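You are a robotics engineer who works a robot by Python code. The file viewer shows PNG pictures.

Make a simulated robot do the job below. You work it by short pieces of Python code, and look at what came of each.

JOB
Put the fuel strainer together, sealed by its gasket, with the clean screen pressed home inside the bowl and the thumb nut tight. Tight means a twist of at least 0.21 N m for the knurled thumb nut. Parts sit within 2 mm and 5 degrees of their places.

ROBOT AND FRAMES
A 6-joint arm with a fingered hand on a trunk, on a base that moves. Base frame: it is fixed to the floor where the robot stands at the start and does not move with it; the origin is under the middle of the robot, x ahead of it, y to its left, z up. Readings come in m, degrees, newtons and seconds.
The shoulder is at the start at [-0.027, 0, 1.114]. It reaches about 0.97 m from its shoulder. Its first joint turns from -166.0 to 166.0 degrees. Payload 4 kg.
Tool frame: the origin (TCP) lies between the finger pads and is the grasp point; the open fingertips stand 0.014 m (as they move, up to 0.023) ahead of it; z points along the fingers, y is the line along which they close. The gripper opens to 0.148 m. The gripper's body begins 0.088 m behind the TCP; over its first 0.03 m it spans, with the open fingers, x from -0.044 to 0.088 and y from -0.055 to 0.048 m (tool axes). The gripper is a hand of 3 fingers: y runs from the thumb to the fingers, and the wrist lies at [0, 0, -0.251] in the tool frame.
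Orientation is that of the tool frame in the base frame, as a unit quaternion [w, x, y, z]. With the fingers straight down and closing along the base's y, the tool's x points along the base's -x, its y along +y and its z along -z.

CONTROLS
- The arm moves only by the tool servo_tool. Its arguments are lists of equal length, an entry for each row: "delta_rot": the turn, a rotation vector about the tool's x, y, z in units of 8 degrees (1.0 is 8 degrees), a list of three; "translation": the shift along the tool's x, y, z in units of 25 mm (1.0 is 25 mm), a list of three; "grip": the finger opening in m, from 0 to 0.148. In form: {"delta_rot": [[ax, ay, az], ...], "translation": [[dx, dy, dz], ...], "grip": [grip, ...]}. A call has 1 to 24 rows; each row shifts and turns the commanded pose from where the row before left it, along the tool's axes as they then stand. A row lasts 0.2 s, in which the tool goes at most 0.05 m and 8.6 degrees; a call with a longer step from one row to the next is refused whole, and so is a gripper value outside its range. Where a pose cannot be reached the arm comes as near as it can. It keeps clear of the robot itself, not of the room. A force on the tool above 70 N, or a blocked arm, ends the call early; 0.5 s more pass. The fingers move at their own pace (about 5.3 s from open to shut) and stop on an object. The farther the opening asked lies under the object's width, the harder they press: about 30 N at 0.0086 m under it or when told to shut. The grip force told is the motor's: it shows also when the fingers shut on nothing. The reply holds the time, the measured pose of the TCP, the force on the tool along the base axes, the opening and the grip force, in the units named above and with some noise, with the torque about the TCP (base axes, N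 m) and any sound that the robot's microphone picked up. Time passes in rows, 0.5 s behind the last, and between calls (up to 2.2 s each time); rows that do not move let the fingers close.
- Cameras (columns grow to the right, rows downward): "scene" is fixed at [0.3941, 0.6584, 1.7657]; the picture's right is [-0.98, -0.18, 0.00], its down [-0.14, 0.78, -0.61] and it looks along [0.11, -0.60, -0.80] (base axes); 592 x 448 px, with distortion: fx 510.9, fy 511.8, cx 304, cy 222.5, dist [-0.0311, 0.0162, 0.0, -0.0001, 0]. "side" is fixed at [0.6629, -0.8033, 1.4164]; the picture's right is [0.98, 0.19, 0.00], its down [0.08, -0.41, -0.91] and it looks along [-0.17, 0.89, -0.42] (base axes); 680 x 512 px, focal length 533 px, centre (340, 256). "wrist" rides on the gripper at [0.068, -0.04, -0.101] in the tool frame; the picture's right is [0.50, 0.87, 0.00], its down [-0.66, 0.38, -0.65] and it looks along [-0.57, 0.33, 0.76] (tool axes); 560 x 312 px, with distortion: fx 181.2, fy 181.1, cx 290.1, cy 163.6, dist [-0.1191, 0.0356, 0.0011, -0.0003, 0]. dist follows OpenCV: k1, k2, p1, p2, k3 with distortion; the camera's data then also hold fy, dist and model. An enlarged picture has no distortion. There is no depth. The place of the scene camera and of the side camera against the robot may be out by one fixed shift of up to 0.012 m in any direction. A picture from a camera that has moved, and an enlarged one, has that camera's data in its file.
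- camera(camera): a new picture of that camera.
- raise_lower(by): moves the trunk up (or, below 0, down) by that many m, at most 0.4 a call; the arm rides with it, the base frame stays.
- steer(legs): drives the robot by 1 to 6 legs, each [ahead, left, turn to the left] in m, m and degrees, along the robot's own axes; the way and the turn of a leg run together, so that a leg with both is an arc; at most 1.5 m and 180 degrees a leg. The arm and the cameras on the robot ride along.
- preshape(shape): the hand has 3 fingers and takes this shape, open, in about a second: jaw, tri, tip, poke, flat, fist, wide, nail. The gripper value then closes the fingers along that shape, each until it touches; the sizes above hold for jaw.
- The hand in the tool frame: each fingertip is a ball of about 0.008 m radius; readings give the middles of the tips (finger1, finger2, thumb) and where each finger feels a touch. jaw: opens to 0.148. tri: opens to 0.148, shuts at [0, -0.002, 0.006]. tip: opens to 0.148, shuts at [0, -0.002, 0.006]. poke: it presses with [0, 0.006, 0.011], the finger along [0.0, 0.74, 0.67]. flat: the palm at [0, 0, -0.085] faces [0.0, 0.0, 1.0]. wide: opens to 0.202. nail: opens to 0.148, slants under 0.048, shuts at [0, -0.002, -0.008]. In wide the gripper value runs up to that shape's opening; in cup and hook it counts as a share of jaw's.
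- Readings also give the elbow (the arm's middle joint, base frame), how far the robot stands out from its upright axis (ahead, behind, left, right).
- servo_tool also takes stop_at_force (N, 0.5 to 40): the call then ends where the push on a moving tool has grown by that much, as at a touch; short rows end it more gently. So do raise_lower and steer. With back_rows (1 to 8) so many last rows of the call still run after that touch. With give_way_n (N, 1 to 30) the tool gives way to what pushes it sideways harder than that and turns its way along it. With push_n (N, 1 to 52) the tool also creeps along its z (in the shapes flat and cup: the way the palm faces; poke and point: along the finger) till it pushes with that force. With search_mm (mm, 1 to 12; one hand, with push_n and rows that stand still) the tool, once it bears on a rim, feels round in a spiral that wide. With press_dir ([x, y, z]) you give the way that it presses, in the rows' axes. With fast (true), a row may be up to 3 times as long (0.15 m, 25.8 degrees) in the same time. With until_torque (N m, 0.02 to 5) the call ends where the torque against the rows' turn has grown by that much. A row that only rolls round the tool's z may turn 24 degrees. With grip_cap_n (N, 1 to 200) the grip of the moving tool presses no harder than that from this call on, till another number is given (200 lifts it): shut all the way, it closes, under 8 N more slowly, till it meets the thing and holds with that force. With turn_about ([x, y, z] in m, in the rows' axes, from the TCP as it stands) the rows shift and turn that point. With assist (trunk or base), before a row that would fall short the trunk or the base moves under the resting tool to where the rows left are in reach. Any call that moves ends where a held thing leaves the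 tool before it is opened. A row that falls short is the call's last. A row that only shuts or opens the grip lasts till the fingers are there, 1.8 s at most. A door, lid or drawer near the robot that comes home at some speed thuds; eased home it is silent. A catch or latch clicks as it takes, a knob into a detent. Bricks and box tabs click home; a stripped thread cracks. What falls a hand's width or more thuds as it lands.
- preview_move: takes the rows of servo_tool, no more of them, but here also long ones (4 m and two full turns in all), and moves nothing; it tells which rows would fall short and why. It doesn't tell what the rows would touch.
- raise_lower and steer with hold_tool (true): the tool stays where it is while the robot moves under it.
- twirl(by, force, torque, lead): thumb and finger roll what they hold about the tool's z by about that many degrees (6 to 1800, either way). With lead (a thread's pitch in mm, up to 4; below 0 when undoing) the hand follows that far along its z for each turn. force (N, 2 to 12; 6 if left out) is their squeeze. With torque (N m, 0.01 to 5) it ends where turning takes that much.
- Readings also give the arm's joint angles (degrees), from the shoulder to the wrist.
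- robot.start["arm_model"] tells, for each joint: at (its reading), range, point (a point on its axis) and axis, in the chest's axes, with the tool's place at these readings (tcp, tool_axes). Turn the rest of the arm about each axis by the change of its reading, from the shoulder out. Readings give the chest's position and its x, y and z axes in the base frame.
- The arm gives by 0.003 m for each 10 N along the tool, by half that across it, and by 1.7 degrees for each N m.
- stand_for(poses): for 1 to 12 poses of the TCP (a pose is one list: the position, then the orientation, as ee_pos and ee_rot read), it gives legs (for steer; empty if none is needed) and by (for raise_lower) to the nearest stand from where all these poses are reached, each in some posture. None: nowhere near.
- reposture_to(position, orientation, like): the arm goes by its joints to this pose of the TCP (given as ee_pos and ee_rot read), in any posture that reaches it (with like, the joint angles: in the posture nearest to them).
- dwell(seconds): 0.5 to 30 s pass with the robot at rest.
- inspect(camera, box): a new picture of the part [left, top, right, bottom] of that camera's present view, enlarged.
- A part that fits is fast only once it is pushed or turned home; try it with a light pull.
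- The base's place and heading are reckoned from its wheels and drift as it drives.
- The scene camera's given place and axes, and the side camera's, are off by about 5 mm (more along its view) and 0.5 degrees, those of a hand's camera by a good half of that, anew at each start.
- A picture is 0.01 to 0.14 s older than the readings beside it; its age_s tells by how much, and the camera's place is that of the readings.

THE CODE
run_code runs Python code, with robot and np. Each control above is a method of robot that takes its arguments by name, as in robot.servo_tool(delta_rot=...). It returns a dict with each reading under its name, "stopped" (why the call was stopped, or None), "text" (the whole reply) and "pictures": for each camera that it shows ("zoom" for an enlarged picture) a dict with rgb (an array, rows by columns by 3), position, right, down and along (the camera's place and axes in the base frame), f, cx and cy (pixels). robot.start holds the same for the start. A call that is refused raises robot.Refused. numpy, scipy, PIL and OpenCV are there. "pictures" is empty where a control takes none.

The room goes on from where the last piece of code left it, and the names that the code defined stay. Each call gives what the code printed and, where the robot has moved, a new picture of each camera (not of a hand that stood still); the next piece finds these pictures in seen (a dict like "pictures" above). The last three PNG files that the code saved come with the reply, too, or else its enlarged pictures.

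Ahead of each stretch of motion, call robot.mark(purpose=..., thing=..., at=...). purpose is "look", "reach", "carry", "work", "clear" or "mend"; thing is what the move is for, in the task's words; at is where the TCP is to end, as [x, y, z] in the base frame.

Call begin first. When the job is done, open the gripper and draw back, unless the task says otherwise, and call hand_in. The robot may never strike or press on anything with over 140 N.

Request:
begin()

```text
The code runs in /workdir/runs/start0.
time: 0.0
ee_pos: [0.2529, 0.3125, 1.2384]
ee_rot: [0.0, 0.0, 1.0, 0.0]
contact_force: [-1.0, 0.4, -0.4]
ft_torque: [0.01, 0.02, -0.02]
grip_width: 0.148
grasp_force: 0.1
shape: jaw
fingertips: [[0.0711, 0.0412, 0.0062], [-0.0713, 0.0413, 0.0064], [-0.0001, -0.082, 0.0062]]
joint angles: [-54.3, 0.0, 0.0, 90.3, -6.7, 84.9, -35.4]
elbow: [0.0464, 0.0305, 1.4829]
trunk travel left (down, up): [-0.265, 0.052]
robot x, y, heading: [0.0001, 0.0012, 0.1]
stands out: [0.335, 0.285, 0.366, 0.26]
chest position: [-0.0577, -0.0002, 1.118]
chest axes: [[0.9898, 0.0, -0.1423], [0.0, 1.0, 0.0], [0.1423, 0.0, 0.9898]]
at 0 s; pictures: scene, wrist, side
```

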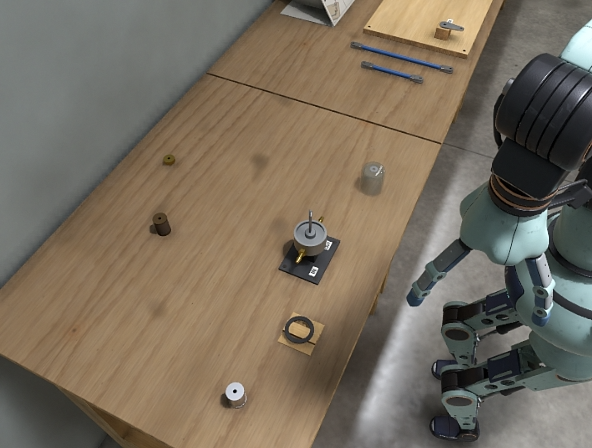

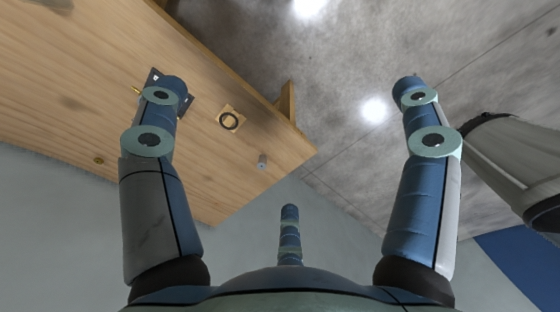

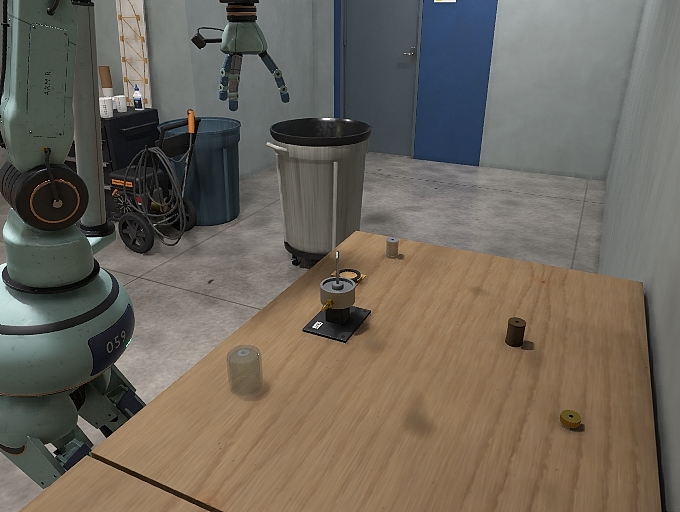

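```python
from PIL import Image
import cv2
print({k:v for k,v in robot.start.items() if k not in('pictures',)})
for k,p in robot.start['pictures'].items(): print(k,{a:b for a,b in p.items() if a!='rgb'})
Z={}
def zoom(cam,box,name):
    r=robot.inspect(camera=cam,box=box); p=r['pictures']['zoom']; Z[name]=p
    Image.fromarray(p['rgb']).save(name+'.png'); return p
p=zoom('scene',[270,200,350,290],'sc_head')
print({a:b for a,b in p.items() if a!='rgb'},p['rgb'].shape)
p=zoom('side',[290,240,390,350],'sd_head')
p=zoom('scene',[265,295,340,365],'sc_gasket')
```

```text
{'stopped': None, 'text': 'time: 0.0\nee_pos: [0.2529, 0.3125, 1.2384]\nee_rot: [0.0, 0.0, 1.0, 0.0]\ncontact_force: [-1.0, 0.4, -0.4]\nft_torque: [0.01, 0.02, -0.02]\ngrip_width: 0.148\ngrasp_force: 0.1\nshape: jaw\nfingertips: [[0.0711, 0.0412, 0.0062], [-0.0713, 0.0413, 0.0064], [-0.0001, -0.082, 0.0062]]\njoint angles: [-54.3, 0.0, 0.0, 90.3, -6.7, 84.9, -35.4]\nelbow: [0.0464, 0.0305, 1.4829]\ntrunk travel left (down, up): [-0.265, 0.052]\nrobot x, y, heading: [0.0001, 0.0012, 0.1]\nstands out: [0.335, 0.285, 0.366, 0.26]\nchest position: [-0.0577, -0.0002, 1.118]\nchest axes: [[0.9898, 0.0, -0.1423], [0.0, 1.0, 0.0], [0.1423, 0.0, 0.9898]]', 'time': 0.0, 'ee_pos': [0.2529, 0.3125, 1.2384], 'ee_rot': [0.0, 0.0, 1.0, 0.0], 'contact_force': [-1.0, 0.4, -0.4], 'ft_torque': [0.01, 0.02, -0.02], 'grip_width': 0.148, 'grasp_force': 0.1, 'shape': 'jaw', 'fingertips': [[0.0711, 0.0412, 0.0062], [-0.0713, 0.0413, 0.0064], [-0.0001, -0.082, 0.0062]], 'joint angles': [-54.3, 0.0, 0.0, 90.3, -6.7, 84.9, -35.4], 'elbow': [0.0464, 0.0305, 1.4829], 'trunk travel left (down, up)': [-0.265, 0.052], 'robot x, y, heading': [0.0001, 0.0012, 0.1], 'stands out': [0.335, 0.285, 0.366, 0.26], 'chest position': [-0.0577, -0.0002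, 1.118], 'chest axes': [[0.9898, 0.0, -0.1423], [0.0, 1.0, 0.0], [0.1423, 0.0, 0.9898]], 'arm_model': {'at': [-54.28, -0.04, 0.0, 90.34, -6.67, 84.92, -35.38], 'range': [[-164.0, 164.0], [-84.0, 118.0], [0.0, 0.0], [2.0, 147.0], [-164.0, 164.0], [-115.0, 115.0], [-172.0, 172.0]], 'point': [[0.03, 0.0, -0.1675], [0.03, 0.0, 0.0], [0.03, -0.0001, 0.1123], [0.0521, 0.0307, 0.3744], [0.1167, 0.1206, 0.4118], [0.2539, 0.3114, 0.4106], [0.2639, 0.3114, 0.3413]], 'axis': [[0.0, 0.0, -1.0], [-0.8119, 0.5838, 0.0], [0.0, 0.0, 0.0], [-0.8119, 0.5838, 0.0], [0.5838, 0.8119, -0.0054], [-0.8068, 0.5793, -0.1161], [0.1426, 0.0001, -0.9898]], 'slides': [False, False, False, False, False, False, False], 'tcp': [0.2897, 0.3115, 0.1625], 'tool_axes': [[-0.9898, 0.0004, -0.1426], [0.0003, 1.0, 0.0002], [0.1426, 0.0001, -0.9898]]}}
scene {'position': array([0.3941, 0.6584, 1.7657]), 'right': array([-0.9842, -0.1773,  0.    ]), 'down': array([-0.1411,  0.783 , -0.6058]), 'along': array([ 0.1074, -0.5962, -0.7956]), 'f': 510.9, 'cx': 304.0, 'cy': 222.5, 'fy': 511.8, 'dist': array([-0.0311,  0.0162,  0.    , -0.0001,  0.    ]), 'model': 'radial', 'age_s': 0.049}
wrist {'position': array([0.1841, 0.2709, 1.3394]), 'right': array([-0.5011,  0.8654, -0.0009]), 'down': array([0.6545, 0.3796, 0.6539]), 'along': array([ 0.5662,  0.327 , -0.7566]), 'f': 181.2, 'cx': 290.1, 'cy': 163.6, 'fy': 181.1, 'dist': array([-0.1191,  0.0356,  0.0011, -0.0003,  0.    ]), 'model': 'radial', 'age_s': 0.042}
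side {'position': array([ 0.6629, -0.8033,  1.4164]), 'right': array([0.9816, 0.1909, 0.    ]), 'down': array([ 0.0802, -0.4122, -0.9075]), 'along': array([-0.1733,  0.8908, -0.42  ]), 'f': 532.9, 'cx': 340.0, 'cy': 256.0, 'age_s': 0.023}
{'position': array([0.3941, 0.6584, 1.7657]), 'right': array([-0.9842, -0.1773,  0.    ]), 'down': array([-0.1411,  0.783 , -0.6058]), 'along': array([ 0.1074, -0.5962, -0.7956]), 'f': 2560.7, 'cx': 265.8, 'cy': 112.5, 'age_s': 0.049} (450, 592, 3)
at 0 s; pictures: sc_head.png, sd_head.png, sc_gasket.png
```

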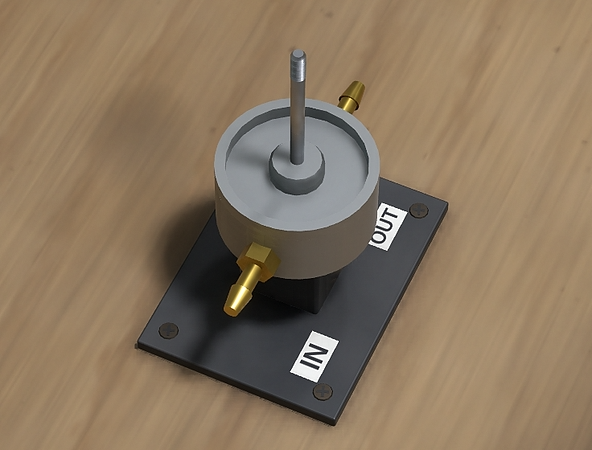

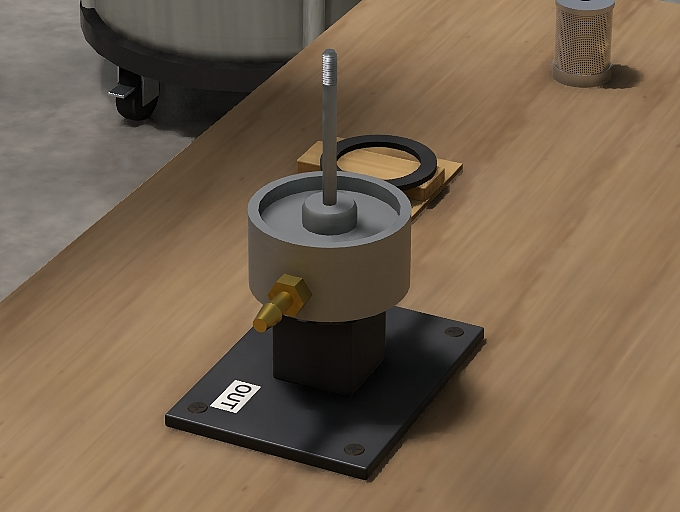

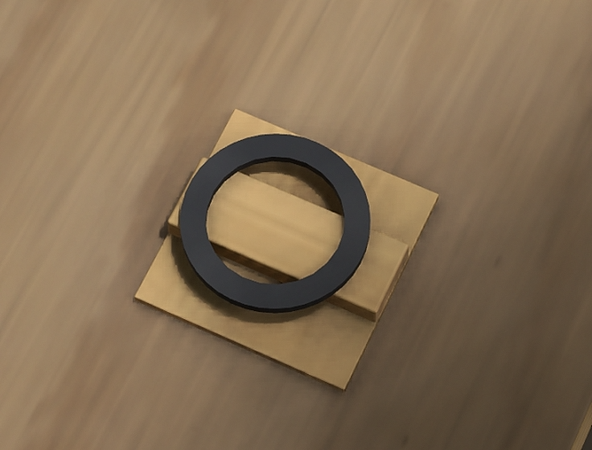

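```python
def mosaic(names,out,cols=2):
    ims=[Z[n]['rgb'] for n in names]
    h=max(i.shape[0] for i in ims); w=max(i.shape[1] for i in ims)
    rows=(len(ims)+cols-1)//cols
    M=np.zeros((h*rows,w*cols,3),np.uint8)
    for k,i in enumerate(ims):
        M[k//cols*h:k//cols*h+i.shape[0],k%cols*w:k%cols*w+i.shape[1]]=i
    Image.fromarray(M).save(out+'.png')
def zoom(cam,box,name,save=False):
    r=robot.inspect(camera=cam,box=box); p=r['pictures']['zoom']; Z[name]=p
    if save: Image.fromarray(p['rgb']).save(name+'.png')
    return p
def zc(cam,u,v,w,name,save=False):
    ar={'scene':448/592,'side':512/680,'wrist':312/560}[cam]
    return zoom(cam,[u-w/2,v-w*ar/2,u+w/2,v+w*ar/2],name,save)
zc('scene',235,395,60,'sc_clean');zc('side',392,247,60,'sd_clean')
zc('scene',161,223,60,'sc_dirty');zc('side',516,332,60,'sd_dirty')
mosaic(['sc_clean','sd_clean','sc_dirty','sd_dirty'],'m1')
zc('scene',372,178,70,'sc_bowl');zc('side',245,370,90,'sd_bowl')
zc('scene',169,160,50,'sc_nut');zc('side',570,419,60,'sd_nut')
mosaic(['sc_bowl','sd_bowl','sc_nut','sd_nut'],'m2')
zc('side',349,276,60,'sd_gasket',True)
```

```text
at 0 s; pictures: m1.png, m2.png, sd_gasket.png
```

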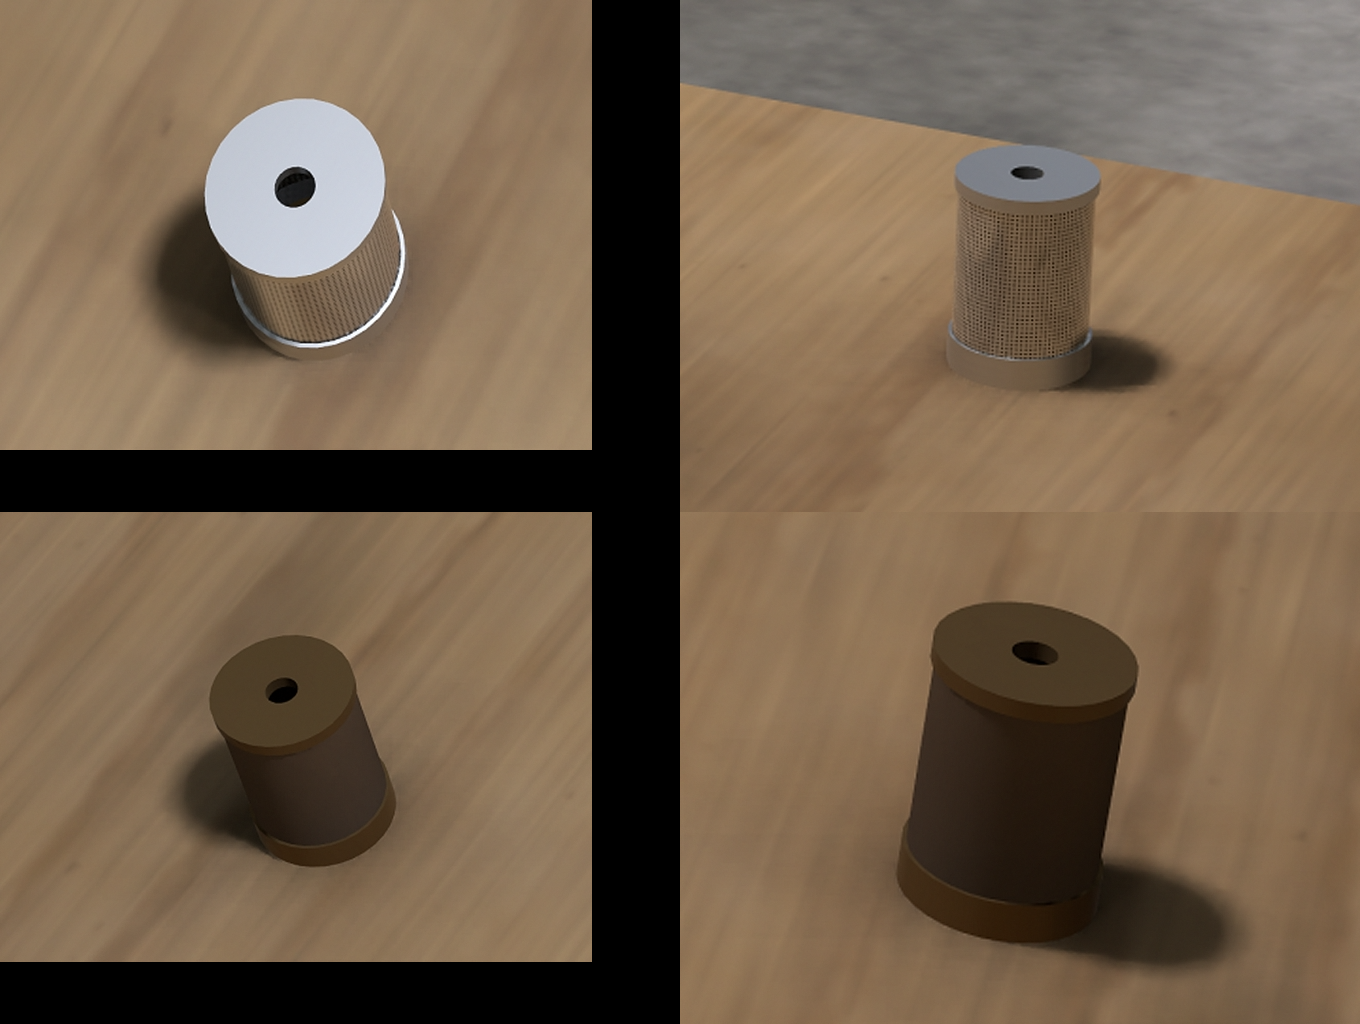

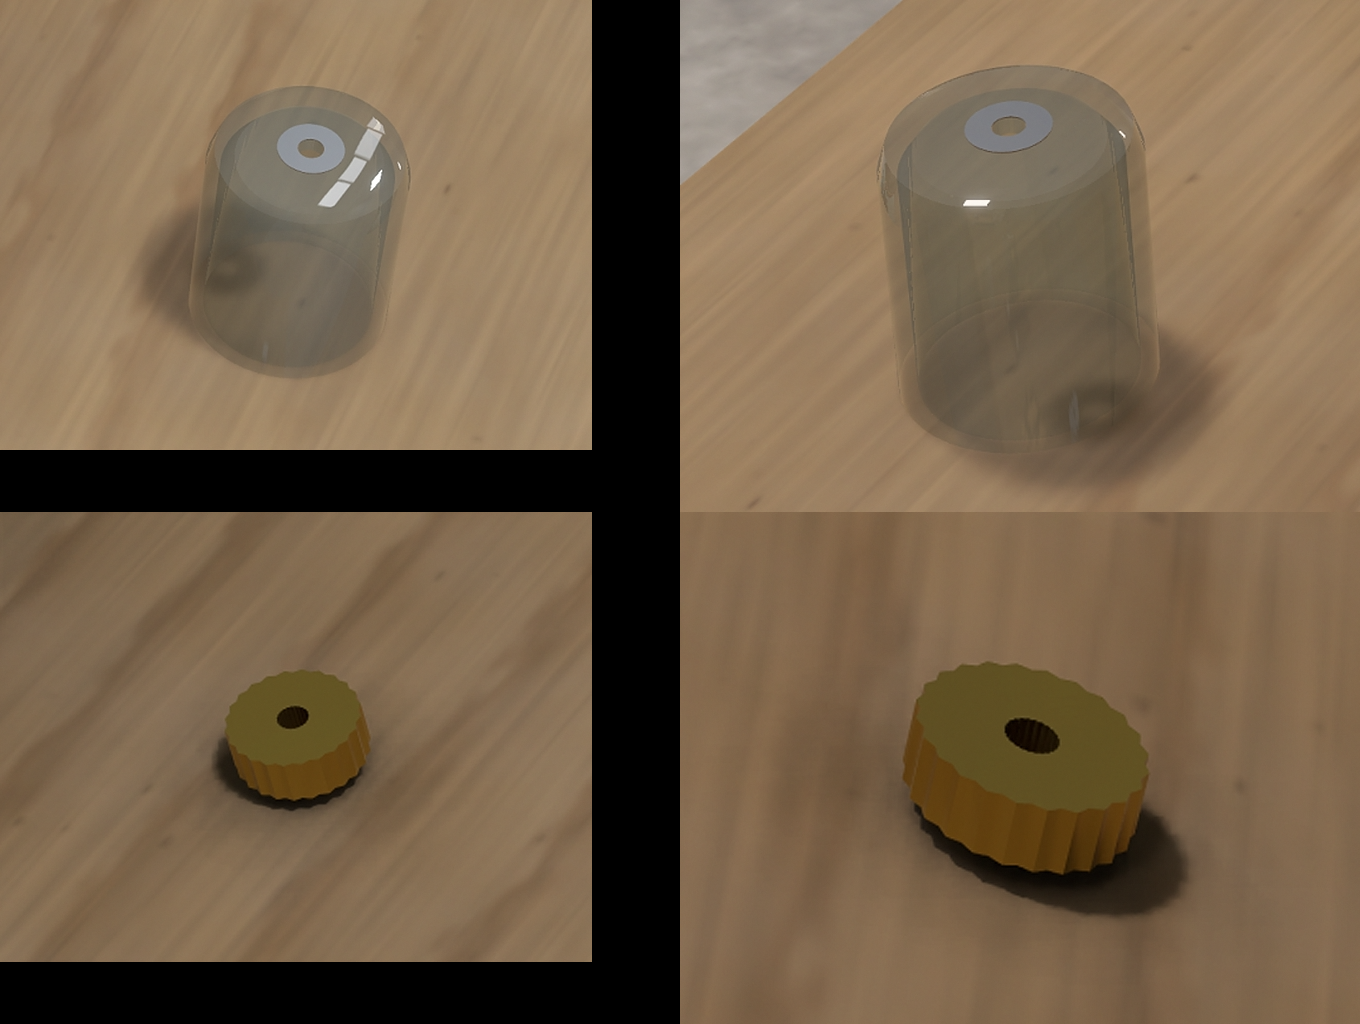

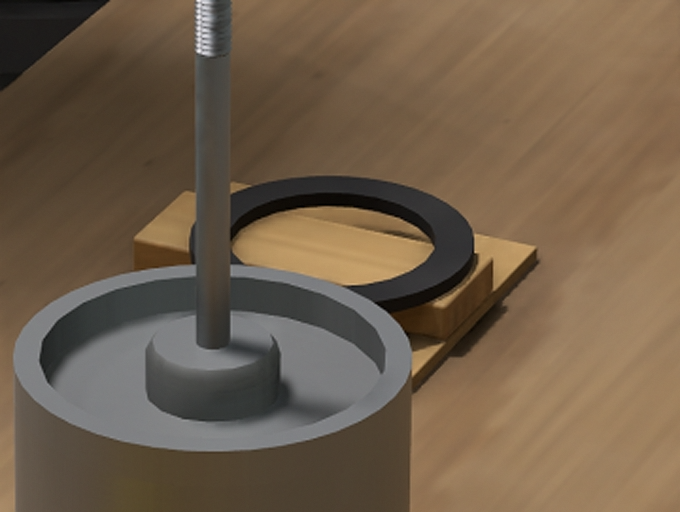

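```python
from scipy.spatial.transform import Rotation as Rot
from scipy.optimize import least_squares
np.set_printoptions(precision=4,suppress=True,linewidth=160)
def ray(p,u,v):
    fy=p.get('fy',p['f'])
    if 'dist' in p:
        K=np.array([[p['f'],0,p['cx']],[0,fy,p['cy']],[0,0,1.]])
        x,y=cv2.undistortPointsIter(np.array([[[u,v]]],float),K,np.array(p['dist'],float),None,None,(3,100,1e-9))[0,0]
    else: x,y=(u-p['cx'])/p['f'],(v-p['cy'])/fy
    d=np.array(p['along'])+x*np.array(p['right'])+y*np.array(p['down'])
    return np.array(p['position'],float),d/np.linalg.norm(d)
def proj(p,X):
    X=np.atleast_2d(X)-p['position']
    x=X@p['right']/(X@p['along']); y=X@p['down']/(X@p['along'])
    if 'dist' in p:
        k1,k2,p1,p2,k3=p['dist']; r2=x*x+y*y; s=1+k1*r2+k2*r2**2+k3*r2**3
        x,y=x*s+2*p1*x*y+p2*(r2+2*x*x), y*s+p1*(r2+2*y*y)+2*p2*x*y
    return np.c_[p['cx']+p['f']*x,p['cy']+p.get('fy',p['f'])*y]
def tri(*rs):
    A=np.zeros((3,3));b=np.zeros(3)
    for o,d in rs:
        M=np.eye(3)-np.outer(d,d);A+=M;b+=M@o
    X=np.linalg.solve(A,b)
    return X,[ (np.eye(3)-np.outer(d,d))@(X-o) for o,d in rs]
def onz(p,u,v,z):
    o,d=ray(p,u,v); return o+d*(z-o[2])/d[2]
pts={'clean':(('sc_clean',295,187),('sd_clean',347,173)),
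'dirty':(('sc_dirty',282,178),('sd_dirty',355,141)),
'bowl':(('sc_bowl',311,148),('sd_bowl',328.5,126)),
'nut':(('sc_nut',292.5,205),('sd_nut',352,223)),
'stud':(('sc_head',298,53),('sd_head',330,51)),
'boss':(('sc_head',297.5,159),('sd_head',329.5,203)),
'scr1':(('sc_head',169,330),('sd_head',454,331)),
'scr2':(('sc_head',419,210),('sd_head',197,407)),
'gask':(('sc_gasket',274.5,220),('sd_gasket',332,239)),
'gcorner':(('sc_gasket',134,297),('sd_gasket',538,247)),
}
for k,v in pts.items():
    X,e=tri(*[ray(Z[n],a,b) for n,a,b in v]); print(k,X,e[0]*1000)
```

```text
clean [0.5611 0.3892 0.9093] [-0.1292 -0.0192 -0.0192]
dirty [0.8168 0.0584 0.9079] [1.8368 0.1406 0.8021]
bowl [ 0.3801 -0.1477  0.9257] [ 0.3471  0.0844 -0.0869]
nut [ 0.8751 -0.143   0.8767] [2.6836 0.1743 1.2848]
stud [0.489  0.0669 1.0159] [ 0.5861  0.1105 -0.0135]
boss [0.4886 0.0667 0.9486] [ 0.667   0.1254 -0.0142]
scr1 [0.5349 0.1061 0.871 ] [0.7328 0.125  0.0375]
scr2 [0.4417 0.0276 0.8706] [ 0.3871  0.0795 -0.0356]
gask [0.478  0.2439 0.8788] [0.0513 0.0093 0.0005]
gcorner [0.5152 0.27   0.8676] [0.236  0.0399 0.0145]
at 0 s; pictures: none, as the robot has not moved
```

```python
from scipy.ndimage import map_coordinates, gaussian_filter
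def circ(c,r,n=72,a0=0,a1=360):
    a=np.radians(np.linspace(a0,a1,n,endpoint=False)); return np.c_[c[0]+r*np.cos(a),c[1]+r*np.sin(a),np.full(n,c[2])]
def fitc(p,uv,z):
    P=np.array([onz(p,u,v,z) for u,v in uv])[:,:2]
    s=least_squares(lambda x:np.linalg.norm(P-x[:2],axis=1)-x[2],np.r_[P.mean(0),0.02])
    return s.x,np.abs(s.fun).max()
print('gasket outer',fitc(Z['sc_gasket'],[(178,220),(275,133),(370,220),(273,308)],0.8788))
print('gasket inner',fitc(Z['sc_gasket'],[(206,222),(275,157),(343,219),(273,283)],0.8788))
print('gasket outer sd',fitc(Z['sd_gasket'],[(190,240),(332,176),(474,240),(400,297)],0.8788))
print('clean top',fitc(Z['sc_clean'],[(205,192),(300,98),(385,182),(290,277)],0.9093))
print('clean top',fitc(Z['sd_clean'],[(275,172),(347,145),(421,175),(347,202)],0.9093))
print('nut top',fitc(Z['sc_nut'],[(225,210),(297,158),(360,200),(288,254)],0.8767))
print('nut top',fitc(Z['sd_nut'],[(236,200),(330,150),(468,245),(380,300)],0.8767))
zc('scene',310,236,76,'sc_h2');zc('side',338,280,86,'sd_h2')
mosaic(['sc_h2','sd_h2'],'m1')
zc('scene',470,290,160,'sc_hand');zc('side',250,80,110,'sd_hand')
mosaic(['sc_hand','sd_hand'],'m2')
zc('wrist',200,125,190,'w0',True)
```

```text
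gasket outer (array([0.4781, 0.2436, 0.028 ]), np.float64(0.00016528295283694053))
gasket inner (array([0.478 , 0.2437, 0.0201]), np.float64(2.8108849686264703e-05))
gasket outer sd (array([0.478, 0.244, 0.028]), np.float64(1.8963412433643106e-05))
clean top (array([0.5612, 0.3891, 0.0154]), np.float64(1.3449900770703266e-05))
clean top (array([0.5612, 0.3891, 0.0156]), np.float64(2.0821249640578035e-05))
nut top (array([ 0.8716, -0.1418,  0.0138]), np.float64(2.561290402936303e-05))
nut top (array([ 0.8782, -0.1413,  0.0141]), np.float64(9.521257144550453e-05))
at 0 s; pictures: m1.png, m2.png, w0.png
```

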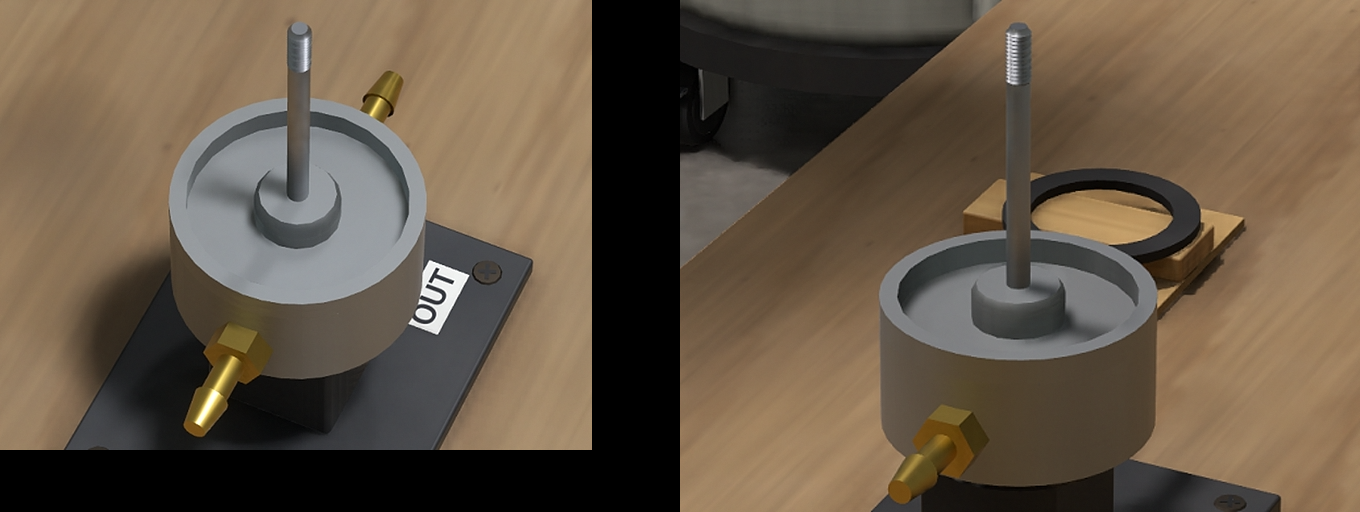

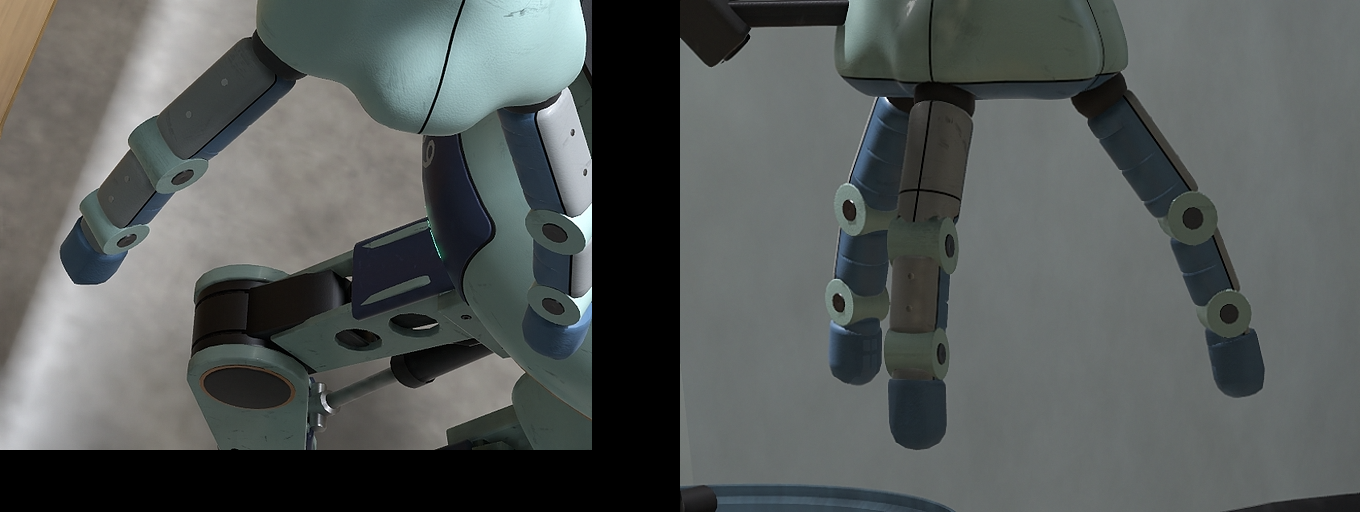

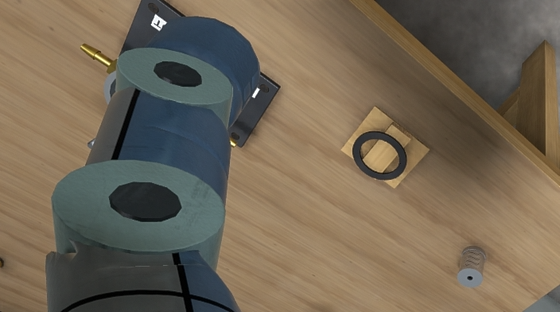

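```python
def fit3(obs,z0):
    # obs list of (pic,uv)
    def res(x):
        out=[]
        for p,uv in obs:
            P=np.array([onz(p,u,v,x[2]) for u,v in uv])[:,:2]
            out+=list(np.linalg.norm(P-x[:2],axis=1)-x[3])
        return np.array(out)
    p,uv=obs[0]; c=np.mean([onz(p,u,v,z0) for u,v in uv],0)
    s=least_squares(res,np.r_[c,0.02]); return s.x,np.abs(s.fun).max()
print('rim out',fit3([(Z['sc_h2'],[(169,198),(298,98),(427,200),(298,303)]),(Z['sd_h2'],[(199,293),(338,230),(478,293),(338,359)])],.945))
print('rim in',fit3([(Z['sc_h2'],[(187,198),(298,111),(409,200),(298,288)]),(Z['sd_h2'],[(217,293),(338,238),(458,293),(338,350)])],.945))
def zat(p,u,v,xy):
    o,d=ray(p,u,v); t=((np.array(xy)-o[:2])@d[:2])/(d[:2]@d[:2]); return (o+t*d)[2]
def near(p,c,r): 
    d=np.array(p['position'][:2])-c[:2]; return np.array(c[:2])+r*d/np.linalg.norm(d)
c=np.array([0.4888,0.0668])
p=Z['sd_h2']
print('rim far',zat(p,338,238,near(p,c,-.0285)),'floor far',zat(p,338,260,near(p,c,-.0285)))
print('boss bottom',zat(p,338,335,near(p,c,.011)),'boss top',zat(p,338,289,near(p,c,.003)),'thread start',zat(p,338,85,near(p,c,.003)),'top',zat(p,338,26,c), 'head bottom',zat(p,338,486,near(p,c,.033)))
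p=Z['sd_clean'];c=np.array([0.5612,0.3891])
print('clean',[zat(p,u,v,near(p,c,.0155)) for u,v in[(347,202),(346,214),(340,362),(340,388)]])
p=Z['sd_dirty'];c=onz(p,355,141,0.9079)
print('dirty',[zat(p,u,v,near(p,c,.0155)) for u,v in[(345,192),(345,210),(320,390),(315,425)]])
p=Z['sd_bowl'];c=onz(p,328.5,126,0.9257)
print('bowl bottom',fit3([(Z['sc_bowl'],[(189,305),(295,378),(391,315),(230,360)]),(p,[(217,380),(330,453),(480,360),(430,424)])],.865))
p=Z['sd_nut'];c=onz(p,352,223,0.8767)
print('nut',[zat(p,u,v,near(p,c,.014)) for u,v in[(337,292),(326,355),(325,375)]])
p=Z['sd_gasket'];c=np.array([.478,.244])
print('gasket',[zat(p,u,v,near(p,c,-.02)) for u,v in[(332,192),(332,206)]])
for k,(u,v,z) in {'gasket':(379,155,.8788),'clean':(470,278,.9093)}.items(): print(k,onz(Z['w0'],u,v,z))
for uv in [(168,222),(203,158),(409,245),(376,315)]: print(onz(Z['sc_gasket'],*uv,0.876))
for uv in [(134,297),(235,109),(438,194),(345,389)]: print(onz(Z['sc_gasket'],*uv,0.8676))
```

```text
rim out (array([0.4887, 0.067 , 0.9463, 0.0328]), np.float64(0.0010929242524042107))
rim in (array([0.4886, 0.0669, 0.9463, 0.0284]), np.float64(0.0009079591012951006))
rim far 0.9463548127139114 floor far 0.9403046552589853
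boss bottom 0.9408856536694912 boss top 0.9489345166299612 thread start 1.0023677058702876 top 1.0160231404778324 head bottom 0.9126403680303852
clean [np.float64(0.9092367739569638), np.float64(0.9064616465945272), np.float64(0.871877931847584), np.float64(0.8657326067451232)]
dirty [np.float64(0.9075220599419199), np.float64(0.9043173094728716), np.float64(0.8709056506572165), np.float64(0.8642899472299115)]
bowl bottom (array([ 0.3797, -0.1483,  0.8637,  0.028 ]), np.float64(0.0008093865701108184))
nut [np.float64(0.8763662395182156), np.float64(0.866169269716527), np.float64(0.8630356180272559)]
gasket [np.float64(0.8791679742421542), np.float64(0.8760367949471645)]
gasket [0.4778 0.2383 0.8788]
clean [0.5616 0.384  0.9093]
[0.5089 0.2488 0.876 ]
[0.5028 0.2267 0.876 ]
[0.438  0.2434 0.876 ]
[0.4439 0.2666 0.876 ]
[0.515  0.27   0.8676]
[0.4975 0.2049 0.8676]
[0.4325 0.2217 0.8676]
[0.4494 0.2868 0.8676]
at 0 s; pictures: none, as the robot has not moved
```

```python
S=robot.start['pictures']
for uv in [(443,143),(313,447),(208,73),(0,290)]: print(onz(S['scene'],*uv,0.865))
for uv in [(91,453),(357,231),(643,281)]: print(onz(S['side'],*uv,0.865))
R0=Rot.from_quat([0,1,0,0])
def Ryaw(a): return Rot.from_euler('z',a,degrees=True)*R0
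def q(R): x=R.as_quat(); return [float(x[3]),float(x[0]),float(x[1]),float(x[2])]
def pose(p,a): return [float(v) for v in p]+q(Ryaw(a))
P={'gasket':pose([.478,.242,.885],-44.5),'head':pose([.489,.066,.955],-21),'headhi':pose([.489,.066,1.10],-21),'clean':pose([.561,.388,.9],-21),'bowl':pose([.38,-.148,.91],-21),'bowlhi':pose([.38,-.148,1.08],-21),'nut':pose([.875,-.143,.88],-21),'nuthi':pose([.875,-.143,.95],-21)}
for k,v in P.items(): print(k,robot.stand_for(poses=[v])['text'])
print(robot.stand_for(poses=list(P.values()))['text'])
print([m for m in dir(robot) if not m.startswith('_')])
```

```text
[ 0.2153 -0.3262  0.865 ]
[0.4176 0.4431 0.865 ]
[ 0.8814 -0.4963  0.865 ]
[1.0928 0.2622 0.865 ]
[ 0.2233 -0.3295  0.865 ]
[0.45   0.5353 0.865 ]
[1.1261 0.3649 0.865 ]
gasket legs: []
by: 0.0
head legs: []
by: 0.0
headhi legs: []
by: 0.0
clean legs: [[0.075, 0.15, 0.0]]
by: 0.0
bowl legs: []
by: 0.0
bowlhi legs: []
by: 0.0
nut legs: [[0.375, 0.075, 0.0]]
by: -0.2
nuthi legs: [[0.375, 0.075, 0.0]]
by: -0.2
legs: None
by: None
['Refused', 'start']
at 0 s; pictures: scene, wrist, side
```

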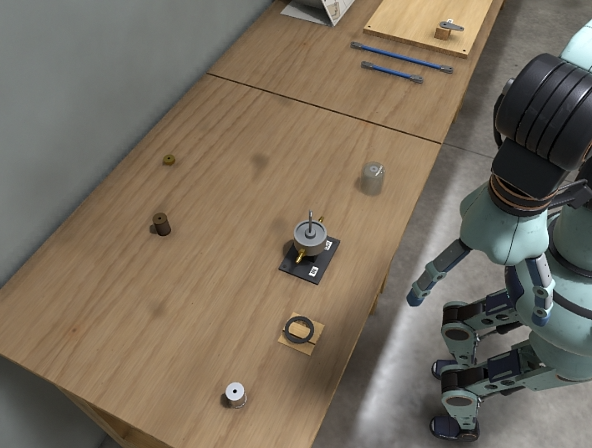

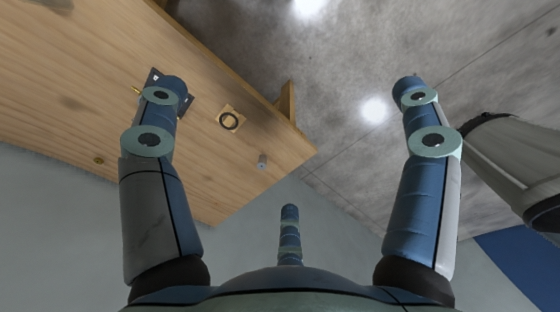

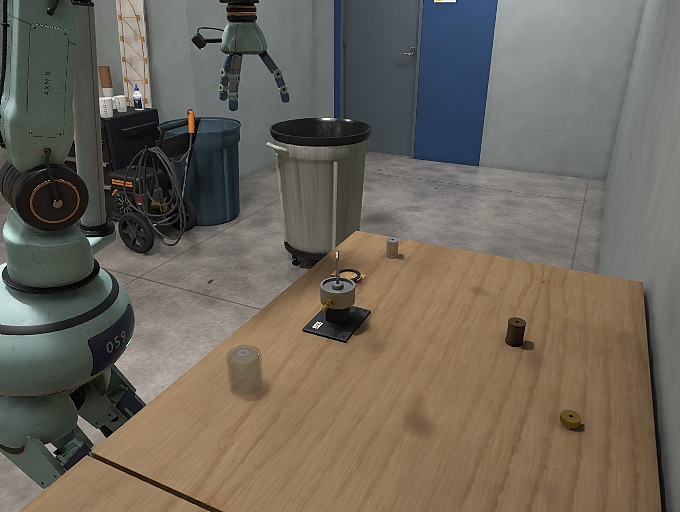

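```python
for x in [0.62,0.64,0.66,0.70,0.74,0.78,0.80,0.82,0.84,0.86,0.87,0.89,0.91]:
    r=robot.stand_for(poses=[pose([x,-.143,.88],-21)]); print(x,r['legs'],r['by'])
for tilt in [5,10,15,20]:
    R=Rot.from_rotvec(-np.radians(tilt)*np.array([0.2586,0.966,0]))*Ryaw(-21)
    r=robot.stand_for(poses=[[.875,-.143,.88]+q(R)]); print('tilt',tilt,R.apply([0,0,1]),r['legs'],r['by'])
for ks in [('gasket','head','headhi','clean','bowl','bowlhi'),('headhi','nut'),('bowl','headhi','nut')]:
    r=robot.stand_for(poses=[P[k] for k in ks]); print(ks,r['legs'],r['by'])
p0=np.array(robot.start['ee_pos'])
for tgt in ([.561,.388,.9],[.875,-.143,.88]):
    d=R0.inv().apply(np.array(tgt)-p0)/0.025
    print(robot.preview_move(delta_rot=[[0,0,0]],translation=[list(map(float,d))],grip=[0.148])['text'])
zoom('side',[0,150,400,512],'a');zoom('scene',[330,200,592,448],'b');zoom('wrist',[150,0,400,170],'c');mosaic(['a','b','c'],'m1')
```

```text
0.62 [[0.075, -0.075, 0.0]] 0.0
0.64 [[0.15, 0.0, 0.0]] 0.0
0.66 [[0.15, 0.0, 0.0]] 0.0
0.7 [[0.225, 0.075, 0.0]] 0.0
0.74 [[0.225, 0.075, 0.0]] 0.0
0.78 [[0.375, 0.075, 0.0]] -0.2
0.8 [[0.375, 0.075, 0.0]] -0.2
0.82 [[0.375, 0.075, 0.0]] -0.2
0.84 [[0.375, 0.075, 0.0]] -0.2
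0.86 [[0.375, 0.075, 0.0]] -0.2
0.87 [[0.375, 0.075, 0.0]] -0.2
0.89 [[0.375, 0.075, 0.0]] -0.2
0.91 [[0.375, 0.075, 0.0]] -0.2
tilt 5 [ 0.0842 -0.0225 -0.9962] [[0.375, 0.075, 0.0]] -0.2
tilt 10 [ 0.1677 -0.0449 -0.9848] [[0.375, 0.075, 0.0]] -0.2
tilt 15 [ 0.25   -0.0669 -0.9659] [[0.375, 0.075, 0.0]] -0.2
tilt 20 [ 0.3304 -0.0884 -0.9397] [[0.375, 0.075, 0.0]] -0.2
('gasket', 'head', 'headhi', 'clean', 'bowl', 'bowlhi') [[0.15, 0.075, 0.0]] 0.0
('headhi', 'nut') [[0.375, 0.075, 0.0]] -0.2
('bowl', 'headhi', 'nut') None None
every row is in reach
fingertips at the last pose, as now bent (base frame): [[0.49, 0.428, 0.894], [0.632, 0.428, 0.894], [0.561, 0.305, 0.894]]
would fall short: row 1 (row 1: the arm is stretched; short by 0.257 m and 0.0 degrees; no clear posture reaches the last pose from here; it does with the base 0.3 m ahead and 0.0 to the left; with assist the robot looks for a place from which the rows are in reach)
fingertips at the last pose, as now bent (base frame): [[0.804, -0.103, 0.874], [0.946, -0.103, 0.874], [0.875, -0.226, 0.874]]
at 0 s; pictures: scene, wrist, side, m1.png
```

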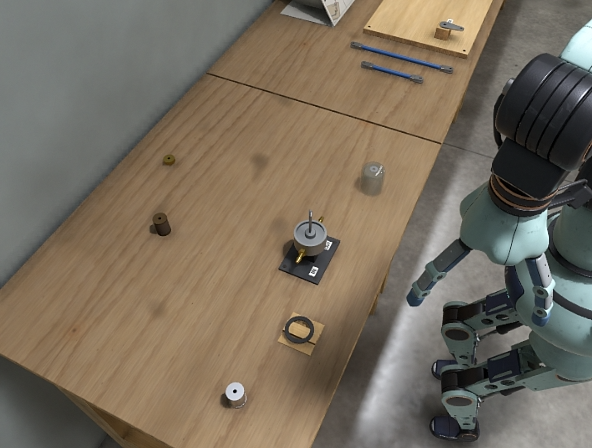

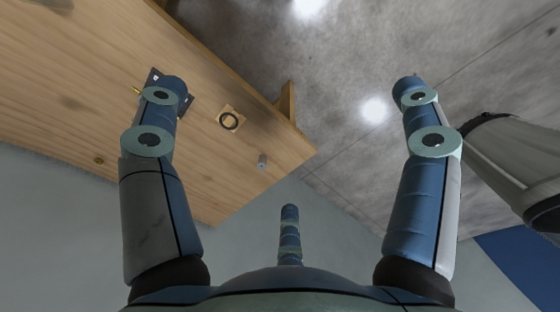

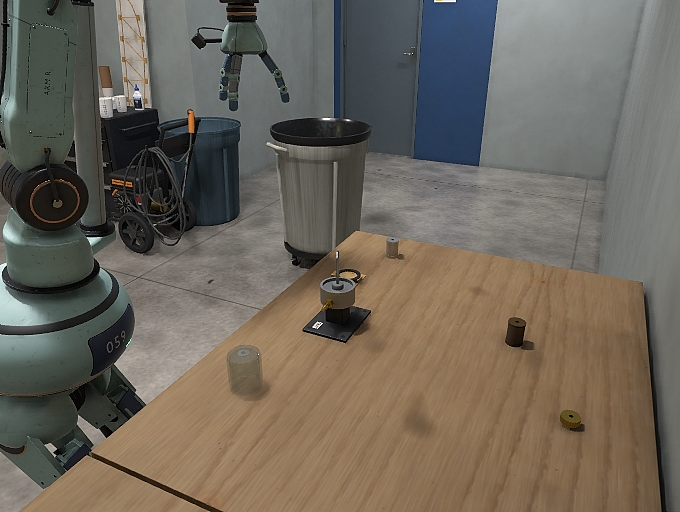

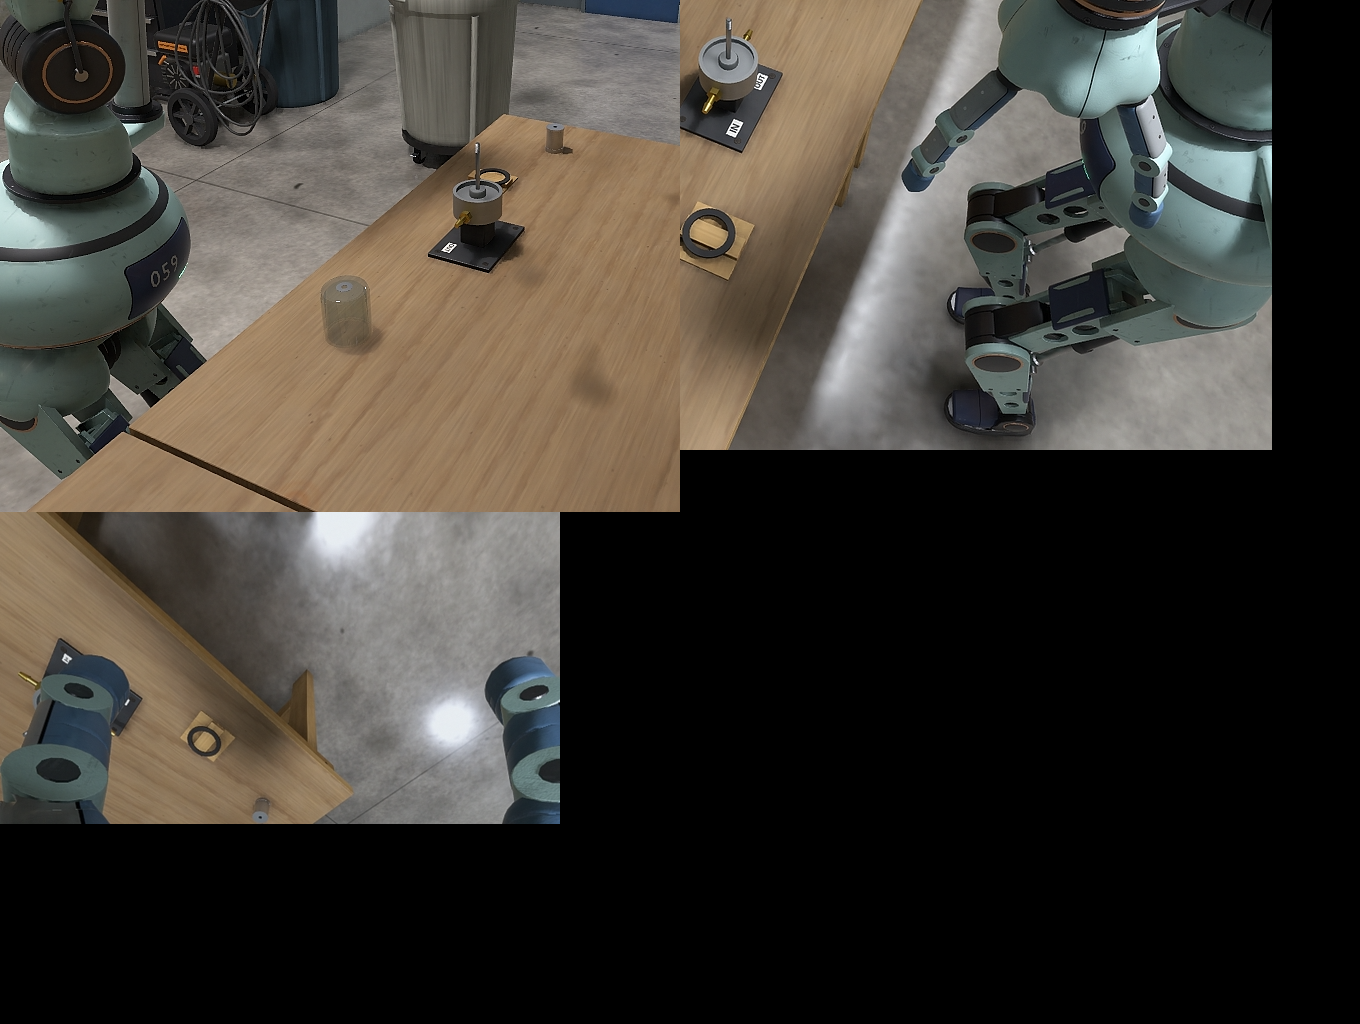

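```python
def Rof(r): w,x,y,z=r['ee_rot']; return Rot.from_quat([x,y,z,w])
def tips(r): return np.array(r['ee_pos'])+Rof(r).apply(np.array(r['fingertips']))
def draw(p,circles=(),balls=(),pts=(),scale=1):
    im=p['rgb'].copy()
    if scale!=1: im=cv2.resize(im,None,fx=scale,fy=scale,interpolation=cv2.INTER_CUBIC)
    T=lambda uv:((uv+0.5)*scale-0.5)
    for c,r in circles:
        uv=T(proj(p,circ(c,r)))
        cv2.polylines(im,[np.round(uv*16).astype(np.int32)],True,(255,0,0),1,cv2.LINE_AA,4)
    for b in balls:
        uv=T(proj(p,b))[0]; rr=0.008*p['f']/((b-p['position'])@p['along'])*scale
        cv2.circle(im,tuple(int(x) for x in np.round(uv*16)),int(rr*16),(255,255,0),1,cv2.LINE_AA,4)
    for b in pts:
        uv=T(proj(p,b))[0]; cv2.drawMarker(im,tuple(int(round(x)) for x in uv),(0,255,0),cv2.MARKER_CROSS,9)
    return dict(p,rgb=im)
Z['a']=draw(Z['sc_hand'],balls=tips(robot.start));Z['b']=draw(Z['sd_hand'],balls=tips(robot.start));Z['c']=draw(S['wrist'],balls=tips(robot.start))
mosaic(['a','b','c'],'m1')
```

```text
at 0 s; pictures: m1.png
```

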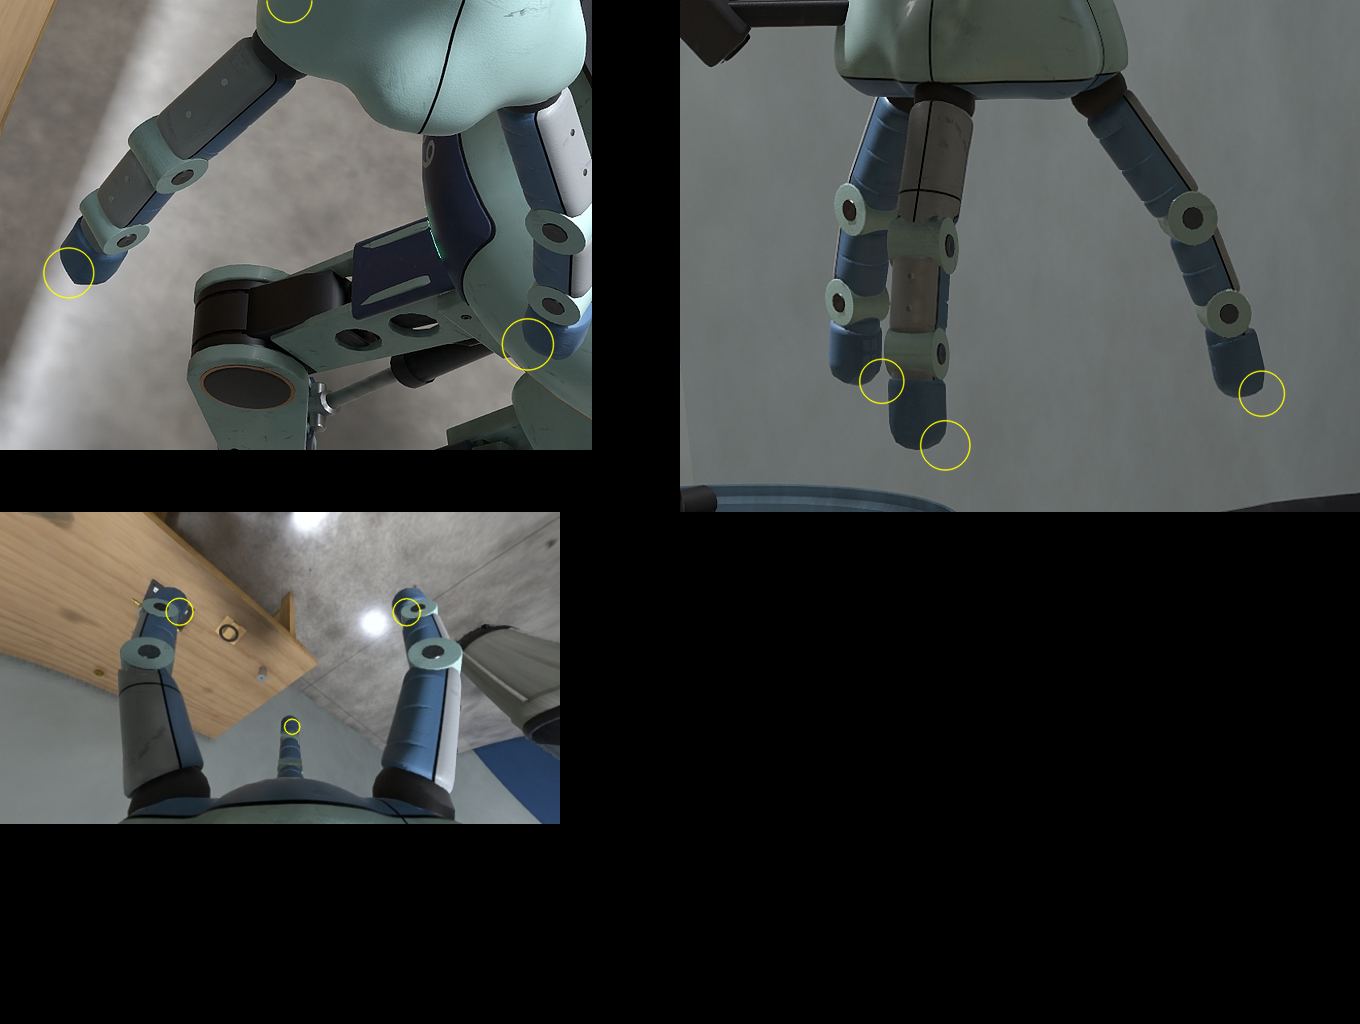

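```python
LOG=[]
last=robot.start
def zat3(cam,X,w,name,pic=None):
    p=pic or (robot.camera(camera=cam)['pictures'][cam] if cam=='wrist' else S[cam])
    u,v=proj(p,np.array(X))[0]
    W,H={'scene':(592,448),'side':(680,512),'wrist':(560,312)}[cam]; h=w*H/W
    u=float(np.clip(u,w/2,W-w/2)); v=float(np.clip(v,h/2,H-h/2))
    z=zc(cam,u,v,w,name); z['state']=last; return z
zat3('wrist',[.478,.238,.879],93,'w0_g');zat3('wrist',[.561,.384,.909],93,'w0_c');zat3('wrist',[.875,-.143,.877],93,'w0_n')
def show(r):
    print({k:r[k] for k in r if k in('time','stopped','ee_pos','ee_rot','contact_force','ft_torque','grip_width','grasp_force','fingertips','joint angles') or k not in robot.start})
def took(r):
    global last
    last=r; LOG.append({k:v for k,v in r.items() if k!='pictures'}); show(r); return r
def mkrows(p0,Ra,ps,Rs):
    dr=[];tr=[]
    for p,R in zip(ps,Rs):
        tr.append([float(x) for x in Ra.inv().apply(p-p0)/0.025]); dr.append([float(x) for x in (Ra.inv()*R).as_rotvec(degrees=True)/8]); p0,Ra=p,R
    return dr,tr
def rounded(wp,rad):
    wp=[np.array(w,float) for w in wp]; out=[wp[0]]
    for i in range(1,len(wp)-1):
        a,b,c=wp[i-1],wp[i],wp[i+1]; la,lc=np.linalg.norm(a-b),np.linalg.norm(c-b)
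        ra=min(rad,la*(0.5 if i>1 else .9)); rc=min(rad,lc*(0.5 if i<len(wp)-2 else .9))
        s,e=b+(a-b)/la*ra,b+(c-b)/lc*rc
        out+=[(1-t)**2*s+2*t*(1-t)*b+t*t*e for t in np.linspace(0,1,12)]
    return np.array(out+[wp[-1]])
def plan(wps,R1,n,rad=0.04,p0=None,Ra=None,rot=(0,1)):
    p0=np.array(last['ee_pos']) if p0 is None else p0; Ra=Rof(last) if Ra is None else Ra
    L=rounded([p0]+list(wps),rad); s=np.r_[0,np.cumsum(np.linalg.norm(np.diff(L,axis=0),axis=1))]
    t=np.arange(1,n+1)/n; e=t*t*(3-2*t)
    ps=np.c_[[np.interp(e*s[-1],s,L[:,k]) for k in range(3)]].T
    rv=(Ra.inv()*R1).as_rotvec(); er=np.clip((e-rot[0])/(rot[1]-rot[0]),0,1)
    return mkrows(p0,Ra,ps,[Ra*Rot.from_rotvec(rv*k) for k in er])
def go(wps,R1,n,grip,rad=0.04,rot=(0,1),p0=None,Ra=None,**kw):
    dr,tr=plan(wps,R1,n,rad,p0,Ra,rot); g=[float(x) for x in (grip if hasattr(grip,'__len__') else [grip]*n)]
    pv=robot.preview_move(delta_rot=dr,translation=tr,grip=g)['text']
    if not pv.startswith('every row'): print('NOT RUN:',pv); return None
    return took(robot.servo_tool(delta_rot=dr,translation=tr,grip=g,**kw))
robot.mark(purpose='reach',thing='gasket',at=[0.484,0.242,0.88])
r=took(robot.steer(legs=[[0.10,0.05,0]])); print(r['text'])
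go([[.484,.242,.99],[.484,.242,.915]],Ryaw(-44.5),15,0.074,rad=0.06)
```

```text
{'stopped': None, 'time': 1.6, 'ee_pos': [0.3554, 0.362, 1.2376], 'ee_rot': [0.0, 0.0, 1.0, 0.0], 'contact_force': [0.4, 0.7, -0.4], 'ft_torque': [0.03, 0.03, -0.01], 'grip_width': 0.148, 'grasp_force': 0.1, 'fingertips': [[0.0711, 0.0412, 0.0062], [-0.0713, 0.0413, 0.0064], [-0.0001, -0.082, 0.0062]], 'joint angles': [-54.3, 0.0, 0.0, 90.3, -6.7, 84.9, -35.4]}
time: 1.6
ee_pos: [0.3554, 0.362, 1.2376]
ee_rot: [0.0, 0.0, 1.0, 0.0]
contact_force: [0.4, 0.7, -0.4]
ft_torque: [0.03, 0.03, -0.01]
grip_width: 0.148
grasp_force: 0.1
shape: jaw
fingertips: [[0.0711, 0.0412, 0.0062], [-0.0713, 0.0413, 0.0064], [-0.0001, -0.082, 0.0062]]
joint angles: [-54.3, 0.0, 0.0, 90.3, -6.7, 84.9, -35.4]
elbow: [0.1496, 0.0786, 1.4785]
trunk travel left (down, up): [-0.265, 0.052]
robot x, y, heading: [0.0974, 0.0444, 0.3]
stands out: [0.336, 0.284, 0.366, 0.26]
chest position: [0.0445, 0.0502, 1.1182]
chest axes: [[0.9897, -0.0005, -0.143], [0.0005, 1.0, -0.0003], [0.143, 0.0002, 0.9897]]
{'stopped': None, 'time': 5.0, 'ee_pos': [0.4824, 0.2402, 0.9141], 'ee_rot': [-0.002, 0.377, 0.926, -0.001], 'contact_force': [-0.4, -0.3, 0.8], 'ft_torque': [-0.05, -0.03, -0.02], 'grip_width': 0.0732, 'grasp_force': 0.1, 'fingertips': [[0.0389, 0.022, 0.0064], [-0.0385, 0.0219, 0.0065], [-0.0004, -0.0447, 0.0058]], 'joint angles': [-25.8, 22.1, 0.0, 114.3, -5.8, 36.6, -15.5], "joints allow a turn about the tool's z of": [180.0, -150.0]}
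at 5 s; pictures: scene, wrist, side, 056_zoom.png, 058_zoom.png, 060_zoom.png
```

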